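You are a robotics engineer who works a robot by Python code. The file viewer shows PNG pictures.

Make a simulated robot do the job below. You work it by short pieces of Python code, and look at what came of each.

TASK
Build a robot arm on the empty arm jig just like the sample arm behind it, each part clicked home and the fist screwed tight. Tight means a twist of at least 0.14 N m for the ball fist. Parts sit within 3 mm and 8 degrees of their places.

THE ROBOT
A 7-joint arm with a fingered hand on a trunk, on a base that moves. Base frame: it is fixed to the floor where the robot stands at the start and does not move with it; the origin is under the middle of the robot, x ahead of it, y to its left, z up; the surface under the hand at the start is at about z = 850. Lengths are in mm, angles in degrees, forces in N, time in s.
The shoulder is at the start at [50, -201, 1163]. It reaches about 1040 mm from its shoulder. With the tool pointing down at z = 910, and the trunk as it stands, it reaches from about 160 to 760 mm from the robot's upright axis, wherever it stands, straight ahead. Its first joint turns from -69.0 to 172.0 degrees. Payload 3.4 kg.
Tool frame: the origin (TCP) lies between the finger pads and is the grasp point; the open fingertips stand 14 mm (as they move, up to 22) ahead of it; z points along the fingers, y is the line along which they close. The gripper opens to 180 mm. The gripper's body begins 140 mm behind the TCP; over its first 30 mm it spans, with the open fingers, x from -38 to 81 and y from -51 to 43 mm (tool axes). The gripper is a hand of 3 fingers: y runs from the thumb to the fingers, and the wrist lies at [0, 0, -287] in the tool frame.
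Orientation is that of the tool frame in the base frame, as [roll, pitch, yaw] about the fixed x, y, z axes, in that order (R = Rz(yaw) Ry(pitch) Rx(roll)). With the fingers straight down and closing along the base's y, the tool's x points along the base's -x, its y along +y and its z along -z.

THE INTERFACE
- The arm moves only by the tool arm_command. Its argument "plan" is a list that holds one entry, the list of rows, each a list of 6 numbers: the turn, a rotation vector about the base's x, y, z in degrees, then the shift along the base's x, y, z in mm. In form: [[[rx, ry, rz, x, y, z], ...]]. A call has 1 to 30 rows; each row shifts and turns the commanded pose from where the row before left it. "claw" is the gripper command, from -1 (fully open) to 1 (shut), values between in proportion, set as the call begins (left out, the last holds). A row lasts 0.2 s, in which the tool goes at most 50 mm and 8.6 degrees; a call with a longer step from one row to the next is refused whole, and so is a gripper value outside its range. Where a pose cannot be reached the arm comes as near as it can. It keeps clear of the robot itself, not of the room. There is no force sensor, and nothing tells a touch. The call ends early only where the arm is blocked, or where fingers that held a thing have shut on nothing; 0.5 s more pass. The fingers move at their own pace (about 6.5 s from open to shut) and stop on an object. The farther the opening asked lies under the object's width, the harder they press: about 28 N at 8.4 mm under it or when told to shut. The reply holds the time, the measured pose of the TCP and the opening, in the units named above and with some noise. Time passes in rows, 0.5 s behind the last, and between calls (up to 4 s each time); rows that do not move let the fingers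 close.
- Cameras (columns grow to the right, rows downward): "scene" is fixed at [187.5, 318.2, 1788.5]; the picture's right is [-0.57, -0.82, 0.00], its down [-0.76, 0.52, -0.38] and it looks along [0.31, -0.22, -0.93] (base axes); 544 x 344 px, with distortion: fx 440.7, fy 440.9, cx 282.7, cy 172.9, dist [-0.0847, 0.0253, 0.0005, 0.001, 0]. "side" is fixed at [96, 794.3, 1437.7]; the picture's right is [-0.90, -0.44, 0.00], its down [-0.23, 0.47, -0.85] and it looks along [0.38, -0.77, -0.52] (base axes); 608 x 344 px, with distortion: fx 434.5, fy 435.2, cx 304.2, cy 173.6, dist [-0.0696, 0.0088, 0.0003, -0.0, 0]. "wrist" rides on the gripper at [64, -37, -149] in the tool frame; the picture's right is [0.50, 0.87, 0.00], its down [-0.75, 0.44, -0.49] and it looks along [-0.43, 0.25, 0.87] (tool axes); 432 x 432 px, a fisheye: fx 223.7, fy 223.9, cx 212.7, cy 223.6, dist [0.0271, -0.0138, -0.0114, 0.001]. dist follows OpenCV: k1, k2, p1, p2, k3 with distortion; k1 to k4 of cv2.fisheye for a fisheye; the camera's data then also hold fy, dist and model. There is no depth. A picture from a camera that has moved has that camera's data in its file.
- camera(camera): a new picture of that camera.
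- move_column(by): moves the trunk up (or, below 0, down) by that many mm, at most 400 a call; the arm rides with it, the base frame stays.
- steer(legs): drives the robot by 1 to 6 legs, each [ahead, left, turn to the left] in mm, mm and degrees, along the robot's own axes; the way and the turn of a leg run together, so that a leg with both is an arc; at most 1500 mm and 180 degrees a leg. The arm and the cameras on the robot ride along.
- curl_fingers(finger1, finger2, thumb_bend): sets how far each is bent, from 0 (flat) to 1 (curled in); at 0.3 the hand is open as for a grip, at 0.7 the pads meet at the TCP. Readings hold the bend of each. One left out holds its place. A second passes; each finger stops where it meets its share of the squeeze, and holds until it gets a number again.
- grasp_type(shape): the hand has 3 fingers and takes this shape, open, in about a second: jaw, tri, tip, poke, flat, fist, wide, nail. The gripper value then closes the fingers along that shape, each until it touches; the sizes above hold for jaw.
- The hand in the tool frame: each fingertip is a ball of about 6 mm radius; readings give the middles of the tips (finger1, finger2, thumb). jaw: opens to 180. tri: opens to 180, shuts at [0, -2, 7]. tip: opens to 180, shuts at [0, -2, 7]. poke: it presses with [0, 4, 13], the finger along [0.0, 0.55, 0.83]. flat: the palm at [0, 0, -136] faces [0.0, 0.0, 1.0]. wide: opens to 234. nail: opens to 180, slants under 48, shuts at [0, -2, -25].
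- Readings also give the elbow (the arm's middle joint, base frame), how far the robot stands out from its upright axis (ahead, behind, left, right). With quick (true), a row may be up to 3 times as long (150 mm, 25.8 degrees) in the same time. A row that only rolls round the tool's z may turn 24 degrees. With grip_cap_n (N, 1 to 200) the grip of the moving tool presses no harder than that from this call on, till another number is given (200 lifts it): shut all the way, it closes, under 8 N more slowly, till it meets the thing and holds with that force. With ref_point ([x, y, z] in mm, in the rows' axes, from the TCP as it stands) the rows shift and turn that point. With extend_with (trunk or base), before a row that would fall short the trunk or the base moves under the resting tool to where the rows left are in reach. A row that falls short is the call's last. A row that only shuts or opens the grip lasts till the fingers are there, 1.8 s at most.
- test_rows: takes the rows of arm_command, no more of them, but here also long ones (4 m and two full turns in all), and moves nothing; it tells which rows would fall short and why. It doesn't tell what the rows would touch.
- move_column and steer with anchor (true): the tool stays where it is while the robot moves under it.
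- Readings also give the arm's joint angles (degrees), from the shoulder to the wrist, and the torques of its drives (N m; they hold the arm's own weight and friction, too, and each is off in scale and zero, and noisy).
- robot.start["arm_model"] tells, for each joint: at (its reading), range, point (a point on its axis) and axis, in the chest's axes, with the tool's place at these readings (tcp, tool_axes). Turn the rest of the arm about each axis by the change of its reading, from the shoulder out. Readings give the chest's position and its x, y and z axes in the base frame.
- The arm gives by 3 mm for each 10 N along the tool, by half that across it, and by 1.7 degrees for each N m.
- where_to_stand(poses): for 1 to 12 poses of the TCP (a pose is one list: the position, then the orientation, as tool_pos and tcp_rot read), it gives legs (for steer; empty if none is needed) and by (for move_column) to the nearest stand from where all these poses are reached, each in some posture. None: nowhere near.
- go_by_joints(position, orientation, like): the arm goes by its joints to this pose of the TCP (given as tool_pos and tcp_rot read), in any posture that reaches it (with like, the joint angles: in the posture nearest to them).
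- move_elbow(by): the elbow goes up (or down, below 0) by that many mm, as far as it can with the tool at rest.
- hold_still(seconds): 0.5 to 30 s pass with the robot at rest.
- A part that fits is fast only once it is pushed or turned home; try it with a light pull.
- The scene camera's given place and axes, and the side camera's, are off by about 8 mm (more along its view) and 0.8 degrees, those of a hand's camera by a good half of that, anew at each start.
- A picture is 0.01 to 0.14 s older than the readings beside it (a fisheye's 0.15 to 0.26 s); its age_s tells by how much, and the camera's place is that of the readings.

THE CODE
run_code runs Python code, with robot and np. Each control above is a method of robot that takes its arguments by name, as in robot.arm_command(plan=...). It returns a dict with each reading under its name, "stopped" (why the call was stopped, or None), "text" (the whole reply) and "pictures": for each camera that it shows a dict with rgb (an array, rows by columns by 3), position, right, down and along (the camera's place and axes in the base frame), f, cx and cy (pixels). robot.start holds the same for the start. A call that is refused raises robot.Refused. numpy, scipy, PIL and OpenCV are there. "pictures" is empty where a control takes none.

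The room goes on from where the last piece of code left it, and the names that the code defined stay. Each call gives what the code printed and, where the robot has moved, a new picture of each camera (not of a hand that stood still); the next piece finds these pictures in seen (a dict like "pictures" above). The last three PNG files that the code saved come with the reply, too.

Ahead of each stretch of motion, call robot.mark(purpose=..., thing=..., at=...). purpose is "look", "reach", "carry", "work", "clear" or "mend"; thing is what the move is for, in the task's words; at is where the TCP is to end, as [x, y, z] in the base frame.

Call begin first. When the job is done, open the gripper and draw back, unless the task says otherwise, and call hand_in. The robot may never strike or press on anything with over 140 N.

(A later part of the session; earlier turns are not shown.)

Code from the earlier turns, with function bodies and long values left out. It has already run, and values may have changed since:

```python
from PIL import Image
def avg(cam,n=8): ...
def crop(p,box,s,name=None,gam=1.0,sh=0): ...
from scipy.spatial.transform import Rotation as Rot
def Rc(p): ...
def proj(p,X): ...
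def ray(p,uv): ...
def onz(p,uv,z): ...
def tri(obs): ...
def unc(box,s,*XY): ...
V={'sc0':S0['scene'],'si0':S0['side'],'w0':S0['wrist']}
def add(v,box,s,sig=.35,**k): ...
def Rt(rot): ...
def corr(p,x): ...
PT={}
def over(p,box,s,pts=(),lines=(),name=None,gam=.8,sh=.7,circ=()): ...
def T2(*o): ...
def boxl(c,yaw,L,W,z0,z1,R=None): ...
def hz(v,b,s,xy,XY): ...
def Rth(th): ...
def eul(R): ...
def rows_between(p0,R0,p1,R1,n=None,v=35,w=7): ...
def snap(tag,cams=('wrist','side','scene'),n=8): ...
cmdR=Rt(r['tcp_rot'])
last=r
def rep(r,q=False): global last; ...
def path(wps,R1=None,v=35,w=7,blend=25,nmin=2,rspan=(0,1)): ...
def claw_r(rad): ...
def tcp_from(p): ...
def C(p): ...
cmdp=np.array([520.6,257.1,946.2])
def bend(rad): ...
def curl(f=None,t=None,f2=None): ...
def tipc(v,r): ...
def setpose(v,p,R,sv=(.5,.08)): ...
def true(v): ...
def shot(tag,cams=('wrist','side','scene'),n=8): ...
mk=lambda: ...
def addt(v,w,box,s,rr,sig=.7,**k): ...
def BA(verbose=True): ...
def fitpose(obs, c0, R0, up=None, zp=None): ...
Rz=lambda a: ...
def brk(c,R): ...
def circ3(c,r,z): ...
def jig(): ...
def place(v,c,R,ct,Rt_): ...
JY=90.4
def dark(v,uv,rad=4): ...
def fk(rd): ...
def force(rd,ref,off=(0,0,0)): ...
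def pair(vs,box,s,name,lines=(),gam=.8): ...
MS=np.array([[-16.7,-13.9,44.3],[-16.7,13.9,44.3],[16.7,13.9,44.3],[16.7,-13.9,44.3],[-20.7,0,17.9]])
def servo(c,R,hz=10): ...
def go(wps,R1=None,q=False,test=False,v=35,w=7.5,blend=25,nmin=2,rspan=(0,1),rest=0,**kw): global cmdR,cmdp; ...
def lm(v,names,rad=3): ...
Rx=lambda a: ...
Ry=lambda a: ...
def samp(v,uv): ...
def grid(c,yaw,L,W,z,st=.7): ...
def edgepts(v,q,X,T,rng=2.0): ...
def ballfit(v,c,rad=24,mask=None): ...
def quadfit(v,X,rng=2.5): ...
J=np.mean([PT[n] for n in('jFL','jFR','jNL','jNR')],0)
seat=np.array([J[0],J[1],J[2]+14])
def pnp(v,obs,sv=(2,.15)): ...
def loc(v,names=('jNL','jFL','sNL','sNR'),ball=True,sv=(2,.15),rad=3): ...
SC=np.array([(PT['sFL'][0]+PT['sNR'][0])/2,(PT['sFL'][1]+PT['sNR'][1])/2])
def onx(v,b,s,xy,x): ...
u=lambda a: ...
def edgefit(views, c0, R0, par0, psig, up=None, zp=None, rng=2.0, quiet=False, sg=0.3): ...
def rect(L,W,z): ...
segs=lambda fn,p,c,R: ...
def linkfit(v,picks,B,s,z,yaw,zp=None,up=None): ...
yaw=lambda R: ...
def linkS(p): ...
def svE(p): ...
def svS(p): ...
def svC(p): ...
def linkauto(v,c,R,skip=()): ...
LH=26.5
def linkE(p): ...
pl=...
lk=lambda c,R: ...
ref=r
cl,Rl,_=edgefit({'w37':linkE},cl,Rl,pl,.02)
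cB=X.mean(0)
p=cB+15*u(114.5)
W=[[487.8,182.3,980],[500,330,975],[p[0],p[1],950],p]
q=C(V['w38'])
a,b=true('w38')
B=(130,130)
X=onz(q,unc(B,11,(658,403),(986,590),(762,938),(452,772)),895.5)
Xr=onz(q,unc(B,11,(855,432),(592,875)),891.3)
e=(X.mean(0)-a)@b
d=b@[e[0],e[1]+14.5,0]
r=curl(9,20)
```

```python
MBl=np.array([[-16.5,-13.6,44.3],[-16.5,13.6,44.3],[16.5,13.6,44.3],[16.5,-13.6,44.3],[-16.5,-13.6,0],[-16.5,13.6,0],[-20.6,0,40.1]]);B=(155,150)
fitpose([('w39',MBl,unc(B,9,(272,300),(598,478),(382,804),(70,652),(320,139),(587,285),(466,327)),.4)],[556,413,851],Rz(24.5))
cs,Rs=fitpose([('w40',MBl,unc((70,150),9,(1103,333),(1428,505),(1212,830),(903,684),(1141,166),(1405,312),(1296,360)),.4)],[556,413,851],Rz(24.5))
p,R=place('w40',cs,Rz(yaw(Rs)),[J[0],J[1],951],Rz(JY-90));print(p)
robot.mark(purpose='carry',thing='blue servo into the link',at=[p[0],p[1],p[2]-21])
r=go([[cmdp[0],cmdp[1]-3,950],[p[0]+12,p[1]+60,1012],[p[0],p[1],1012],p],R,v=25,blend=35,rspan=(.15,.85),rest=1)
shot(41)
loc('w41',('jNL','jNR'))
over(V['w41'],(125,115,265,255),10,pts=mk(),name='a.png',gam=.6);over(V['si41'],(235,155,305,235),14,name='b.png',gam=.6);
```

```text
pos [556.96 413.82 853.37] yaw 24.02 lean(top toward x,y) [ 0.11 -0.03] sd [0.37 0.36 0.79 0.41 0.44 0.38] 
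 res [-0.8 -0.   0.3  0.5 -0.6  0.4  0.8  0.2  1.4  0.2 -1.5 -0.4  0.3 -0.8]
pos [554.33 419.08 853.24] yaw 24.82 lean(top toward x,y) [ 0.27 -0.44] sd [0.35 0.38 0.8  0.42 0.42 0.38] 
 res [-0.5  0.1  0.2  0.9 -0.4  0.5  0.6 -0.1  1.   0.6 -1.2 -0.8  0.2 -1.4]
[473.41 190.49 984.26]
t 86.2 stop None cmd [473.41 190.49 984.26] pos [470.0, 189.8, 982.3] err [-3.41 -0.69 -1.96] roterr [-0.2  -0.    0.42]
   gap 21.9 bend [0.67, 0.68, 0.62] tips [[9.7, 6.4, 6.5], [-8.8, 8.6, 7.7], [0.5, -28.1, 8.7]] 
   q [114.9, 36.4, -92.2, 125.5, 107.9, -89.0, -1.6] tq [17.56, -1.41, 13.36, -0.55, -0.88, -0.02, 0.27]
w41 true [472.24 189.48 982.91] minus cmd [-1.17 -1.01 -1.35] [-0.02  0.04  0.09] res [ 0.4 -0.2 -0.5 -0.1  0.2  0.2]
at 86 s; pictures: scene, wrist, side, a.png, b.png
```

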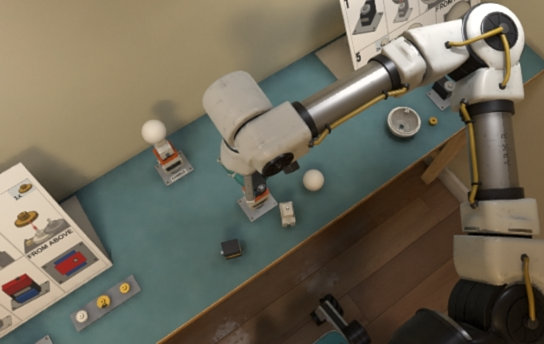

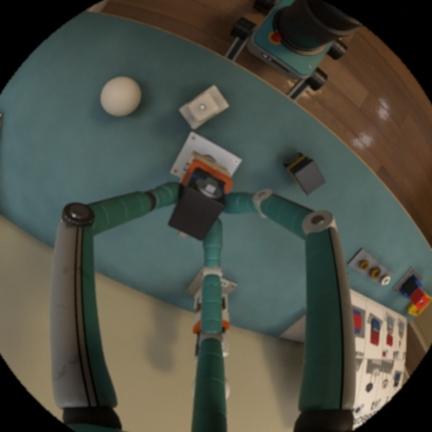

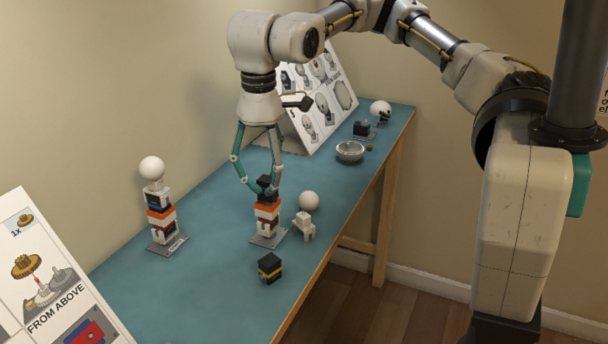

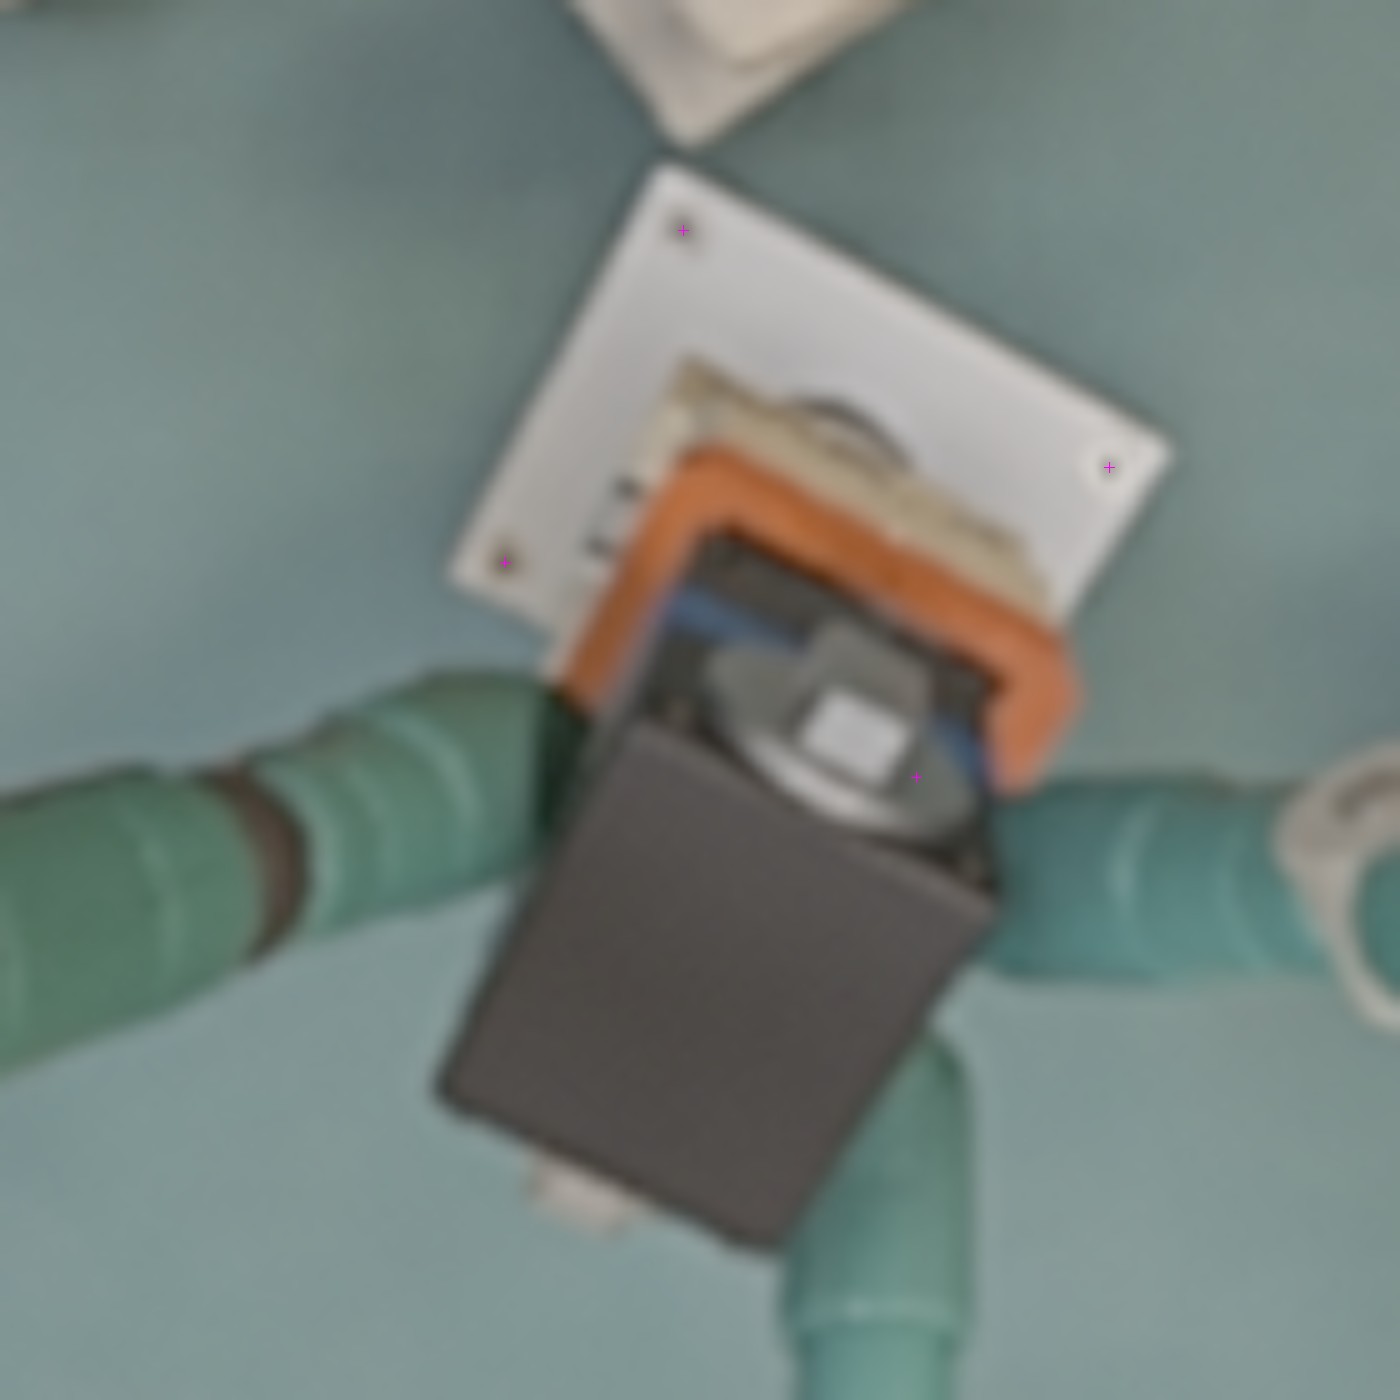

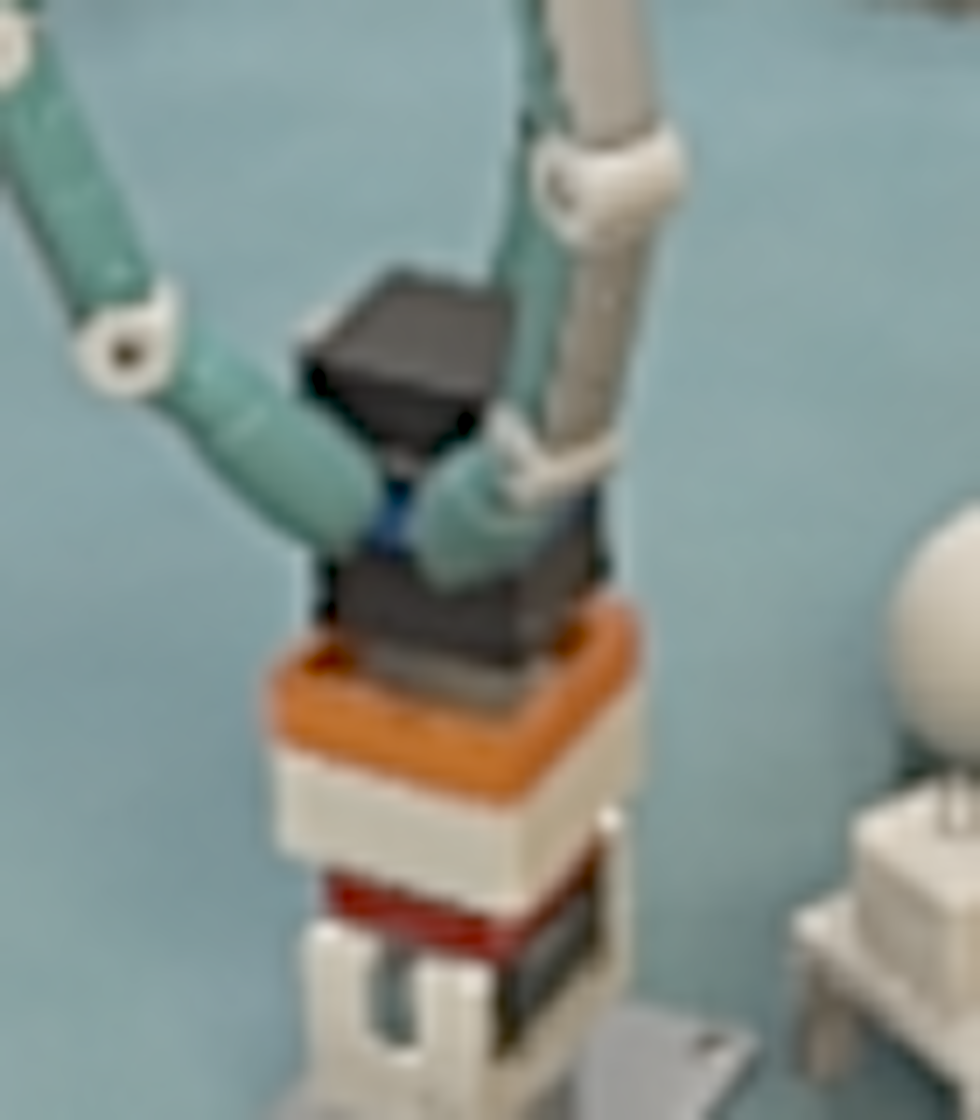

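```python
print(cmdp, eul(cmdR))
print(MBl); print(MS)
print(PT)
print(J,JY,SC,seat,pl,cl,Rl)
print(last['text'] if isinstance(last,dict) else last)
```

```text
[473.41 190.49 984.26] [ 180.      0.   -179.92]
[[-16.5 -13.6  44.3]
 [-16.5  13.6  44.3]
 [ 16.5  13.6  44.3]
 [ 16.5 -13.6  44.3]
 [-16.5 -13.6   0. ]
 [-16.5  13.6   0. ]
 [-20.6   0.   40.1]]
[[-16.7 -13.9  44.3]
 [-16.7  13.9  44.3]
 [ 16.7  13.9  44.3]
 [ 16.7 -13.9  44.3]
 [-20.7   0.   17.9]]
{'ball': array([443.06,  53.26, 870.52]), 'card': array([ 541.09, -168.12,  851.2 ]), 'card2': array([ 547.24, -592.79,  846.81]), 'eye1': array([ 451.59, -533.79,  854.89]), 'eye2': array([ 429.3 , -552.05,  855.72]), 'hN': array([ 422.83, -326.79,  855.6 ]), 'hstud': array([ 447.45, -355.63,  902.21]), 'jFL': array([497.68, 212.75, 855.69]), 'jFR': array([498.49, 152.95, 855.59]), 'jNL': array([449.86, 212.02, 855.52]), 'jNR': array([450.69, 152.2 , 855.51]), 'nut': array([ 407.07, -279.78,  861.31]), 'pFL': array([515.67, 265.6 , 881.55]), 'pFR': array([517.84, 246.78, 881.48]), 'pNL': array([473.62, 260.04, 881.75]), 'pNR': array([476.39, 241.47, 881.99]), 'sFL': array([676.06, 325.35, 855.56]), 'sNL': array([628.1 , 324.33, 855.51]), 'sNR': array([628.74, 264.78, 855.68]), 'sball': array([ 651.35,  295.94, 1033.32]), 'slot': array([495.96, 253.13, 855.97]), 'stud': array([412.17, 145.56, 912.27]), 'bFL': array([566.5 , 432.31, 895.36]), 'bFR': array([577.17, 407.08, 895.92]), 'bN': array([538.12, 404.57, 891.7 ]), 'bNL': array([535.83, 418.16, 896.57]), 'bNR': array([547.33, 393.91, 896.11]), 'bbNL': array([536.  , 419.18, 851.56]), 'rFL': array([503.83, 408.68, 894.61]), 'rFR': array([505.25, 380.86, 895.37]), 'rN': array([467.26, 391.88, 867.88]), 'rNL': array([470.27, 406.5 , 894.44]), 'rNR': array([472.61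, 378.86, 894.74]), 'rbNL': array([470.38, 406.44, 851.75])}
[474.18 182.48 855.58] 90.4 [652.4  295.06] [474.18 182.48 869.58] [21.14 17.42 14.77 21.22 17.09 18.46] [474.87 181.35 911.53] [[ 1.   -0.01 -0.02]
 [ 0.01  1.   -0.  ]
 [ 0.02  0.    1.  ]]
time_s: 86.2
tool_pos: [470.0, 189.8, 982.3]
tcp_rot: [-179.8, 0.0, -179.5]
finger_gap: 21.9
shape: fingers
bend: [0.67, 0.68, 0.62]
fingertips: [[9.7, 6.4, 6.5], [-8.8, 8.6, 7.7], [0.5, -28.1, 8.7]]
joint angles: [114.9, 36.4, -92.2, 125.5, 107.9, -89.0, -1.6]
joint torques: [17.56, -1.41, 13.36, -0.55, -0.88, -0.02, 0.27]
elbow: [362.1, -161.7, 1268.6]
joints allow a turn about the tool's z of: [210.0, -170.0]
trunk travel left (down, up): [-271.0, 272.0]
robot x, y, heading: [-3.1, 241.7, 0.3]
stands out: [529.0, 263.0, 252.0, 475.0]
chest position: [34.0, 239.9, 1165.9]
chest axes: [[0.9947, 0.004, -0.1029], [-0.0036, 1.0, 0.0035], [0.103, -0.0031, 0.9947]]
at 86 s; pictures: none, as the robot has not moved
```

```python
B=(125,115,265,265)
uv=unc(B,10,(636,715),(1007,903),(772,1266),(424,1098),(708,521),(1008,677),(853,737))
print(true('w41'), LH)
cb,Rb=fitpose([('w41',MBl,uv,.4)],np.array([473,181.5,948.]),Rz(0.4),up=1.5,zp=(947.5,1.5))
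over(V['w41'],B,8,lines=servo(cb,Rb,34)+lk(cl,Rl),name='a.png')
over(V['w41'],B,8,name='b.png');
print(proj(C(V['si41']),cb), proj(C(V['sc41']),cb))
```

```text
(array([472.24, 189.48, 982.91]), array([[-1., -0., -0.],
       [-0.,  1., -0.],
       [ 0., -0., -1.]])) 26.5
pos [471.91 180.29 949.97] yaw 1.51 lean(top toward x,y) [ 2.01 -1.82] sd [0.38 0.33 0.77 0.43 0.4  0.38] 
 res [-0.6 -0.6 -0.5  0.9 -0.2 -0.3  1.4  0.4  0.8  0.1 -1.9 -0.   0.8 -0.5  1.3 -1.2  1.6]
[[268.24 196.61]] [[256.42 187.15]]
at 86 s; pictures: a.png, b.png
```

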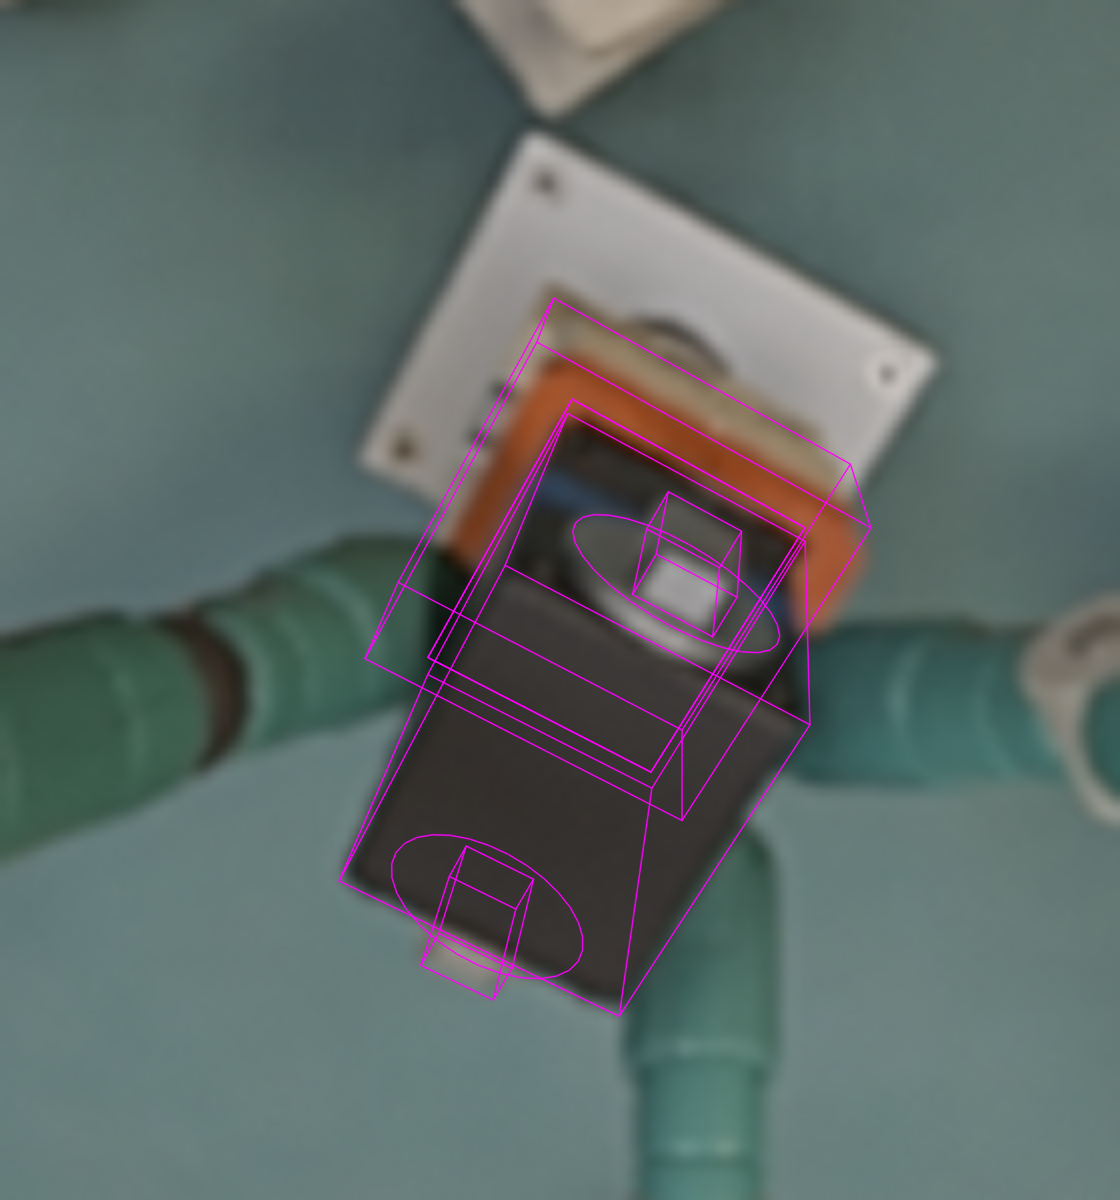

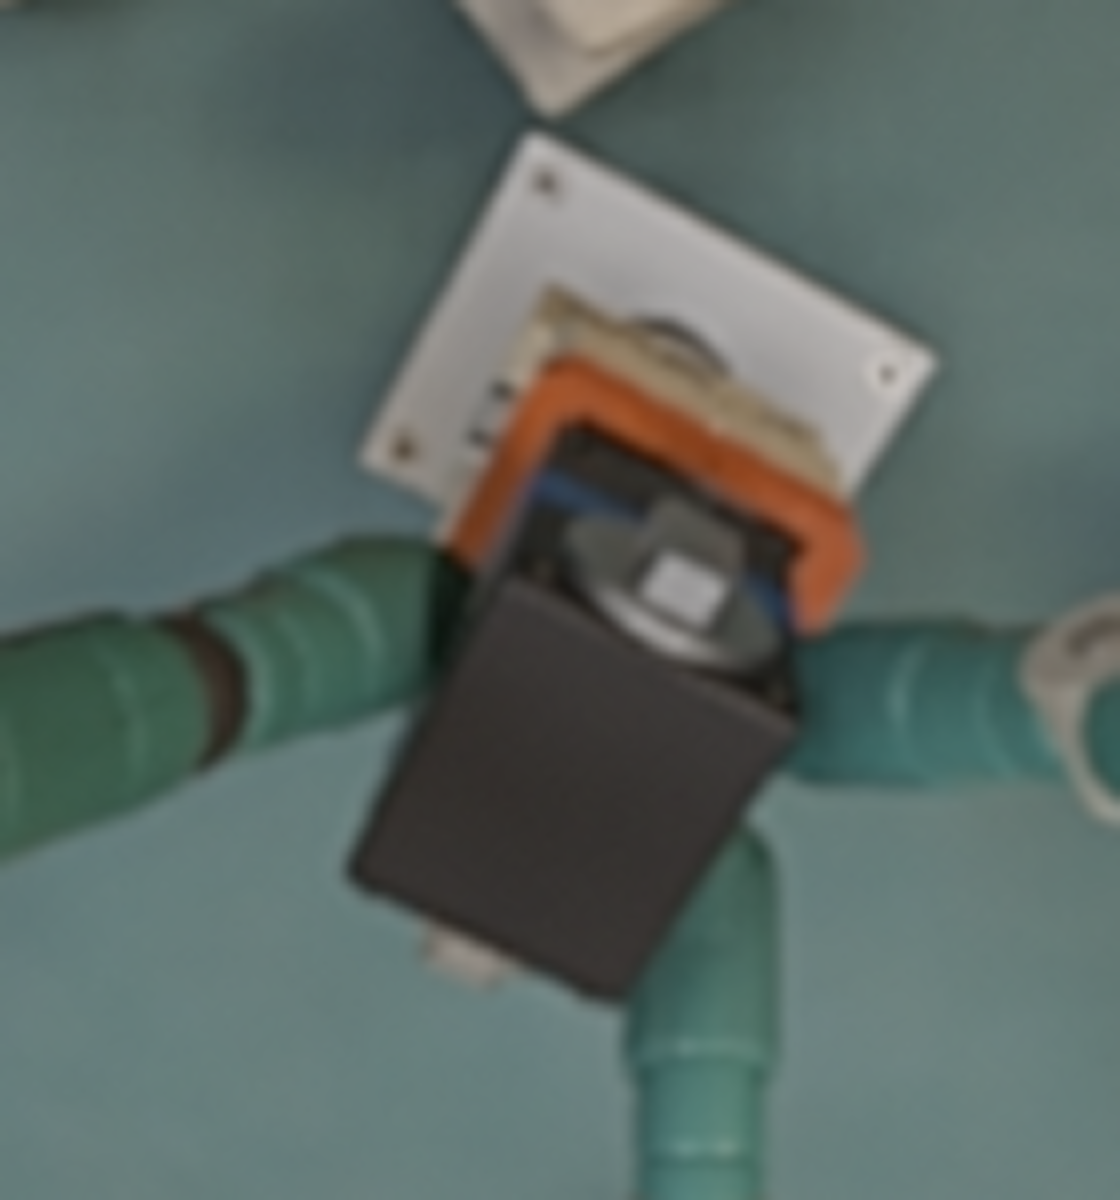

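```python
def sv(c,R): return boxl(c,0,33,27.3,0,44.3,R)
cb2=cb+[.8,.35,-2.3]
Lk=lk(np.r_[J[:2],913.5],Rz(.4))
a=over(V['si41'],(240,160,300,240),12,lines=sv(cb2,Rb)+Lk);b=over(V['si41'],(240,160,300,240),12)
Image.fromarray(np.hstack([a,b])).save('a.png')
a=over(V['sc41'],(230,160,290,220),12,lines=sv(cb2,Rb)+Lk);b=over(V['sc41'],(230,160,290,220),12)
Image.fromarray(np.hstack([a,b])).save('b.png')
E=lambda p:rect(p[0],p[1],44.3)+[((-p[0],-p[1],0),(-p[0],p[1],0)),((-p[0],-p[1],0),(-p[0],-p[1],30)),((-p[0],p[1],0),(-p[0],p[1],25)),((-p[0],-p[1],0),(0,-p[1],0))]
cb3,Rb3,pb3=edgefit({'w41':E},cb,Rb,np.array([16.5,13.6]),np.array([.3,.3]),up=2,zp=(947.7,.7))
over(V['w41'],B,8,lines=boxl(cb3,0,2*pb3[0],2*pb3[1],0,44.3,Rb3),name='c.png',gam=.6);
```

```text
pos [472.1  179.82 948.53] yaw 1.32 lean [ 2.7  -1.21] par [16.82 13.97] sd [0.53 0.32 1.24 0.43 0.35 0.58] 
  edge res px [-0.35 -0.09 -0.13 -0.04  0.23 -0.14 -0.49  0.26] ok [10  8  7 10 10 10 10  6]
at 86 s; pictures: a.png, b.png, c.png
```

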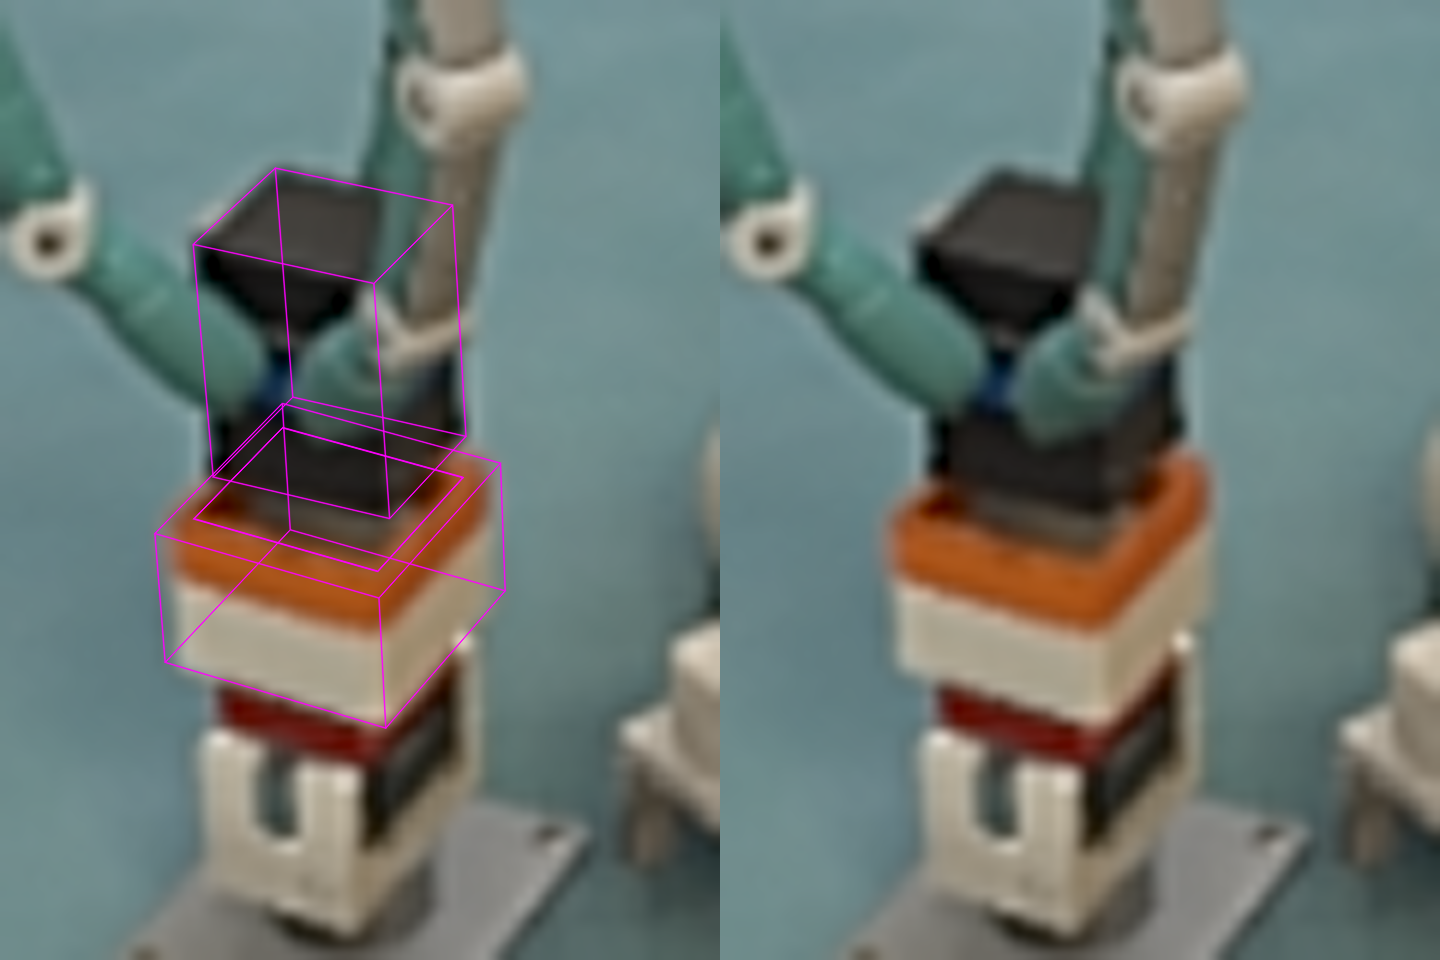

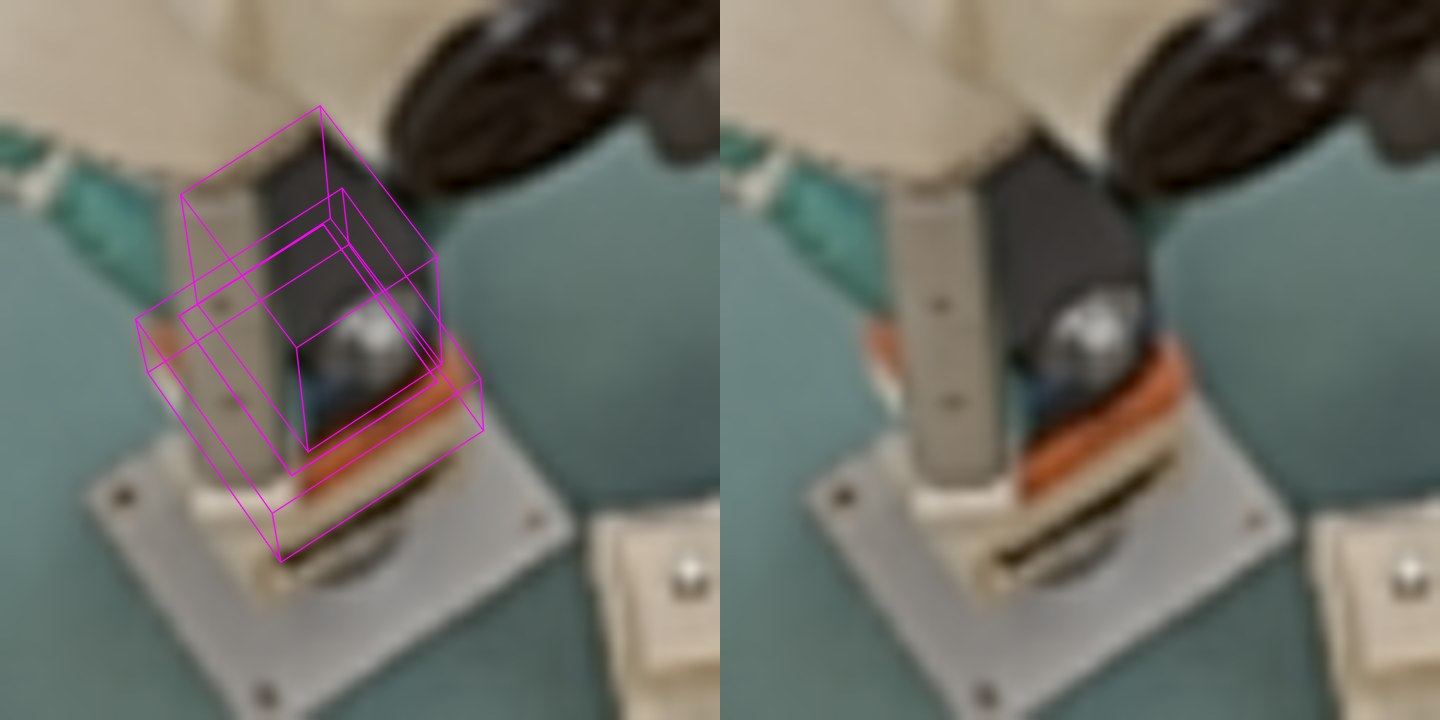

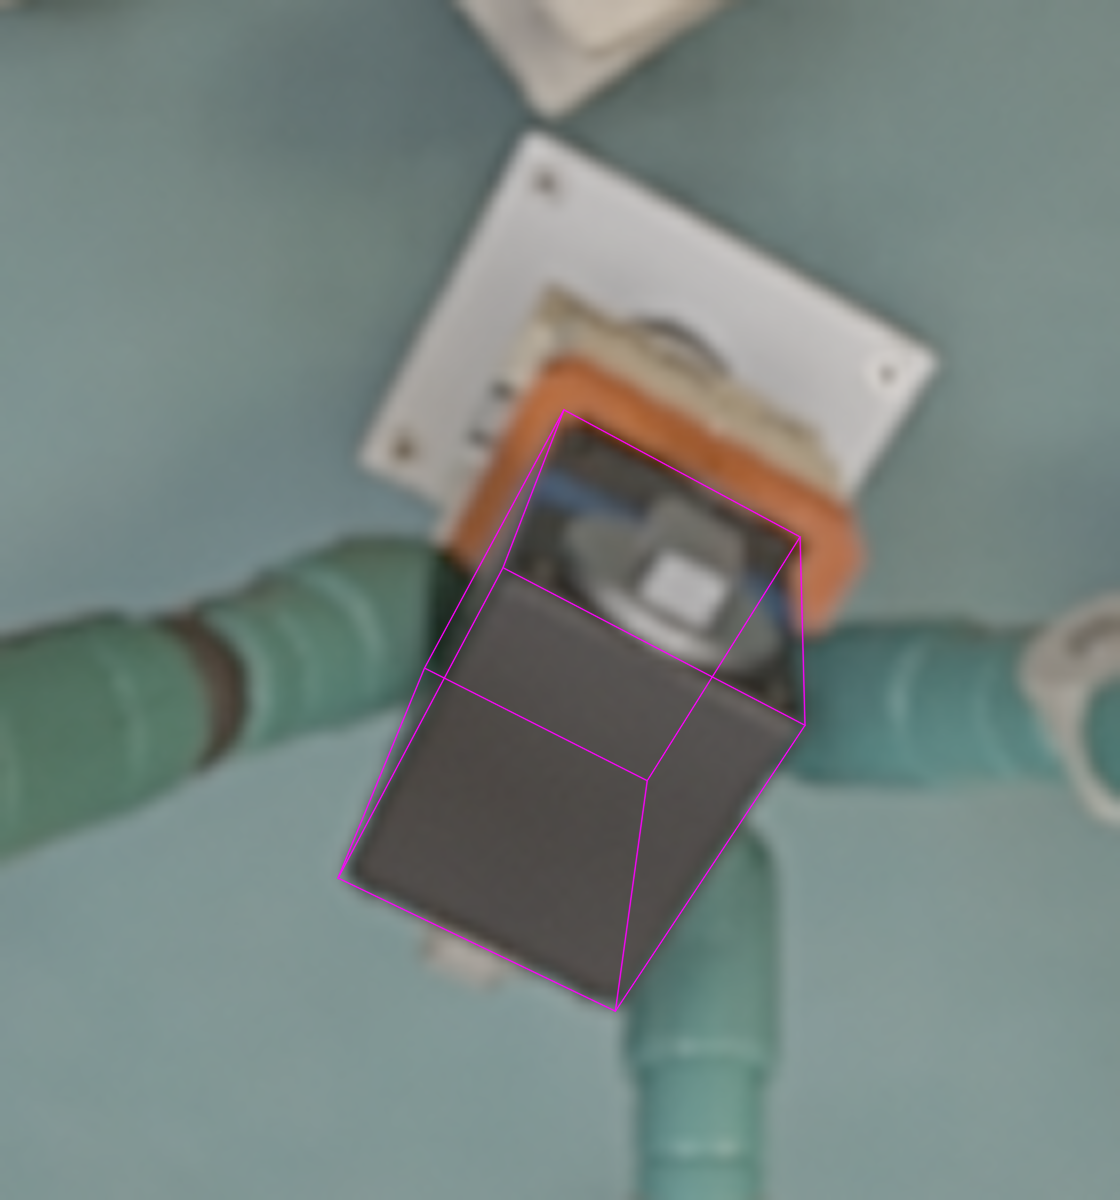

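```python
cbb=np.array([472.45,180.4,947.7]);Rbb=Rot.from_rotvec([1.3,2.0,0],degrees=True).as_matrix()@Rz(1.3)
print(np.degrees(Rbb[:2,2]))
p,R=place('w41',cbb,Rbb,[474.2,182.3,944.5],Rz(.4));print(p,eul(R))
robot.mark(purpose='carry',thing='blue servo',at=[float(p[0]),float(p[1]),967.])
ref=last
r=go(p,R,v=3,rest=1);force(r,ref);shot(42);loc('w42',('jNL','jNR','jFR'))
cb3,Rb3,pb3=edgefit({'w42':E},np.array([473.9,181.8,945]),Rz(.4),np.array([16.8,13.95]),np.array([.1,.1]),up=2,zp=(945,.7))
Lk=lk(np.r_[J[:2],916],Rz(.4))
over(V['w42'],B,8,lines=boxl(cb3,0,2*pb3[0],2*pb3[1],0,44.3,Rb3)+Lk,name='c.png',gam=.6)
a=over(V['si42'],(240,160,300,240),12,lines=sv(cb3,Rb3)+Lk);b=over(V['si42'],(240,160,300,240),12)
Image.fromarray(np.hstack([a,b])).save('a.png')
```

```text
[ 2.  -1.3]
[474.1  193.2  980.81] [-178.7    2.   179.2]
t 87.0 stop None cmd [474.1  193.2  980.81] pos [470.2, 193.4, 978.8] err [-3.9   0.2  -2.01] roterr [-0.2   0.    0.39]
   gap 21.9 bend [0.67, 0.68, 0.62] tips [[9.7, 6.4, 6.5], [-8.8, 8.6, 7.7], [0.5, -28.1, 8.7]] 
   q [115.2, 35.3, -93.0, 126.9, 105.6, -89.0, 1.4] tq [18.54, -1.98, 13.33, -0.35, -0.9, -0.1, 0.35]
   force on hand [ 0.27  0.22 -0.98] dq7 torque 0.08 fk shift [ 0.39  3.18 -3.68]
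w42 true [472.49 193.15 980.23] minus cmd [-1.61 -0.06 -0.58] [0.04 0.11 0.23] res [ 1.7  0.8 -1.2 -1.2 -0.5 -1.   0.2  1.4]
pos [472.57 183.01 945.4 ] yaw 2.09 lean [ 2.36 -1.82] par [17.11 13.48] sd [0.41 0.25 0.84 0.4  0.33 0.62] 
  edge res px [ 0.   -0.13  0.01 -0.17  0.15  0.05 -0.18  0.11] ok [ 0 10  7 10 10 10 10  8]
at 87 s; pictures: scene, wrist, side, c.png, a.png
```

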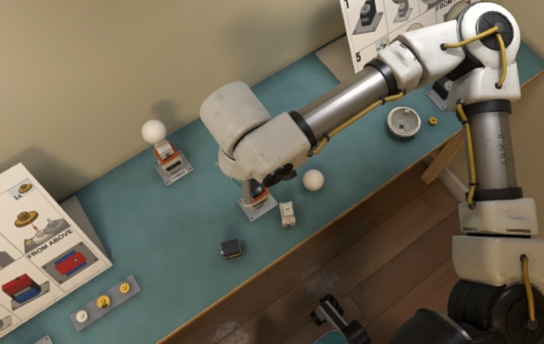

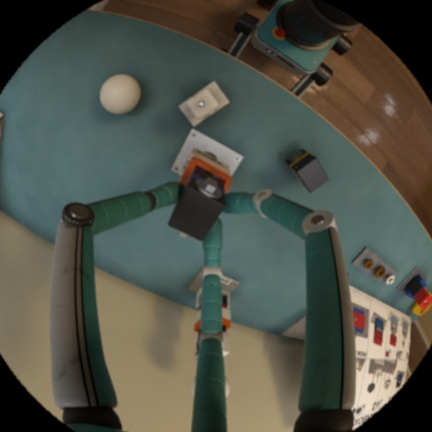

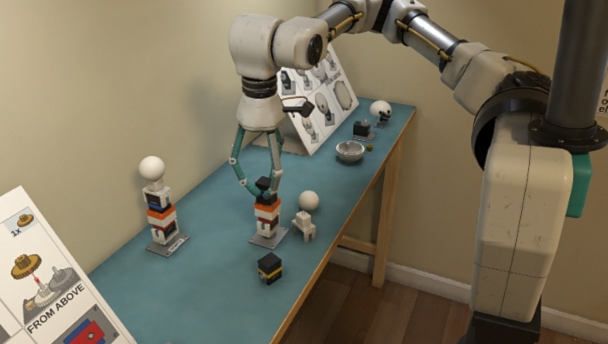

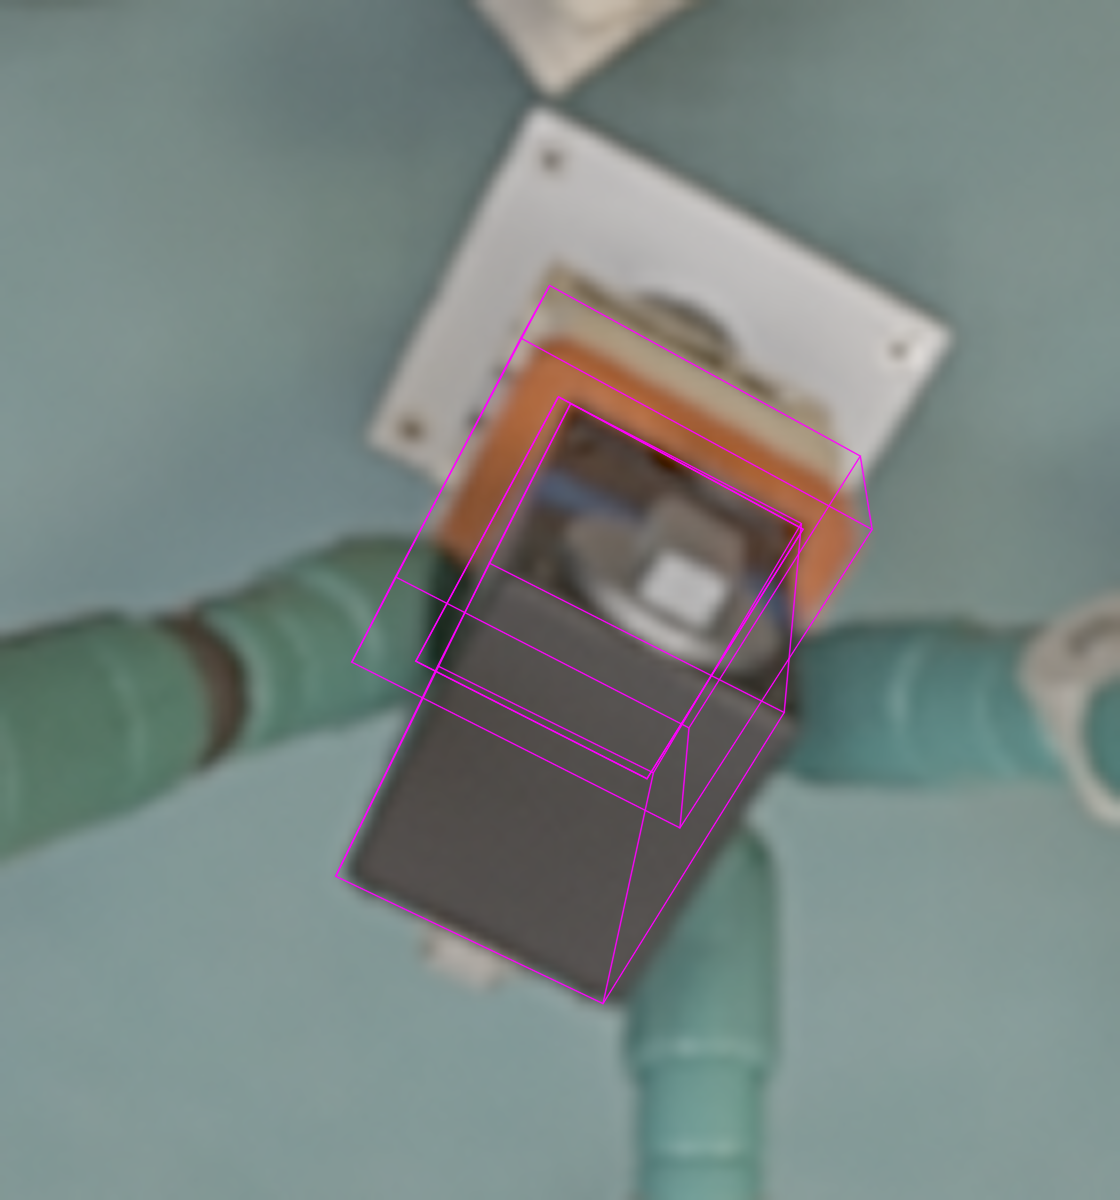

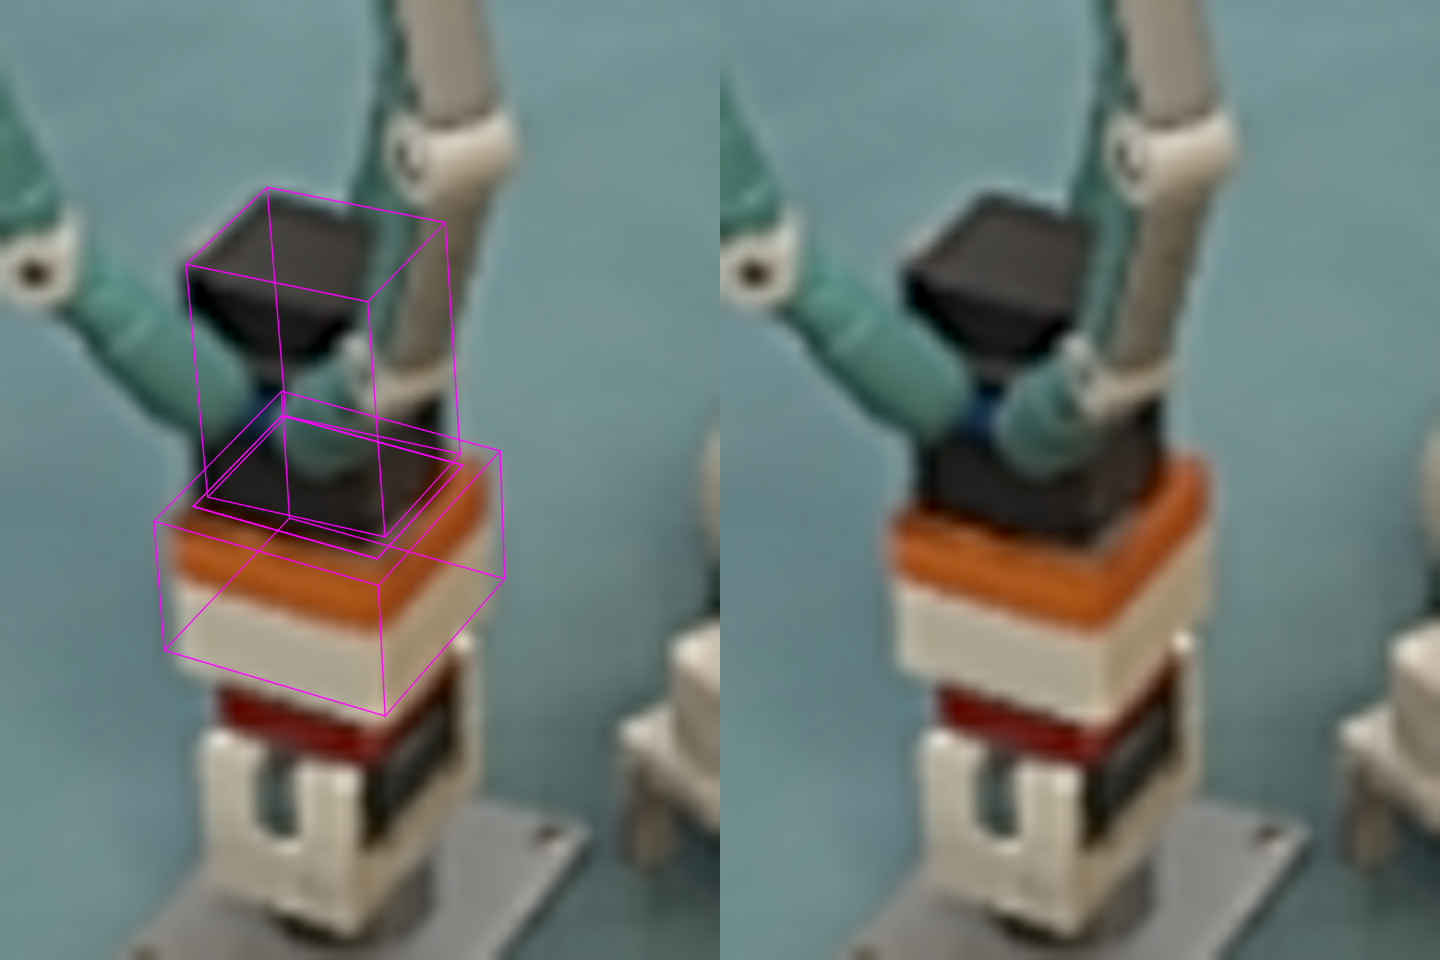

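```python
def carry(v0,v1,c,R):
    a0,b0=true(v0);a1,b1=true(v1);D=b1@b0.T;c1=a1+D@(c-a0);R1=D@R
    print('carried',c1,'yaw %.2f'%np.degrees(np.arctan2(R1[1,0],R1[0,0])),'lean',np.degrees(R1[:2,2]));return c1,R1
c1,R1=carry('w41','w42',cbb,Rbb)
B2=(170,140,245,215)
Image.fromarray(np.hstack([over(V['w42'],B2,10,lines=sv(c1,R1)+Lk,gam=.6),over(V['w42'],B2,10,gam=.6)])).save('c.png')
a=over(V['si42'],(240,160,300,240),12,lines=sv(c1,R1)+Lk);b=over(V['si42'],(240,160,300,240),12,gam=.5)
Image.fromarray(np.hstack([a,b])).save('a.png')
a=over(V['sc42'],(230,160,290,220),12,lines=sv(c1,R1)+Lk);b=over(V['sc42'],(230,160,290,220),12)
Image.fromarray(np.hstack([a,b])).save('b.png')
```

```text
carried [473.75 183.29 945.26] yaw 0.54 lean [ 0.07 -0.06]
at 87 s; pictures: c.png, a.png, b.png
```

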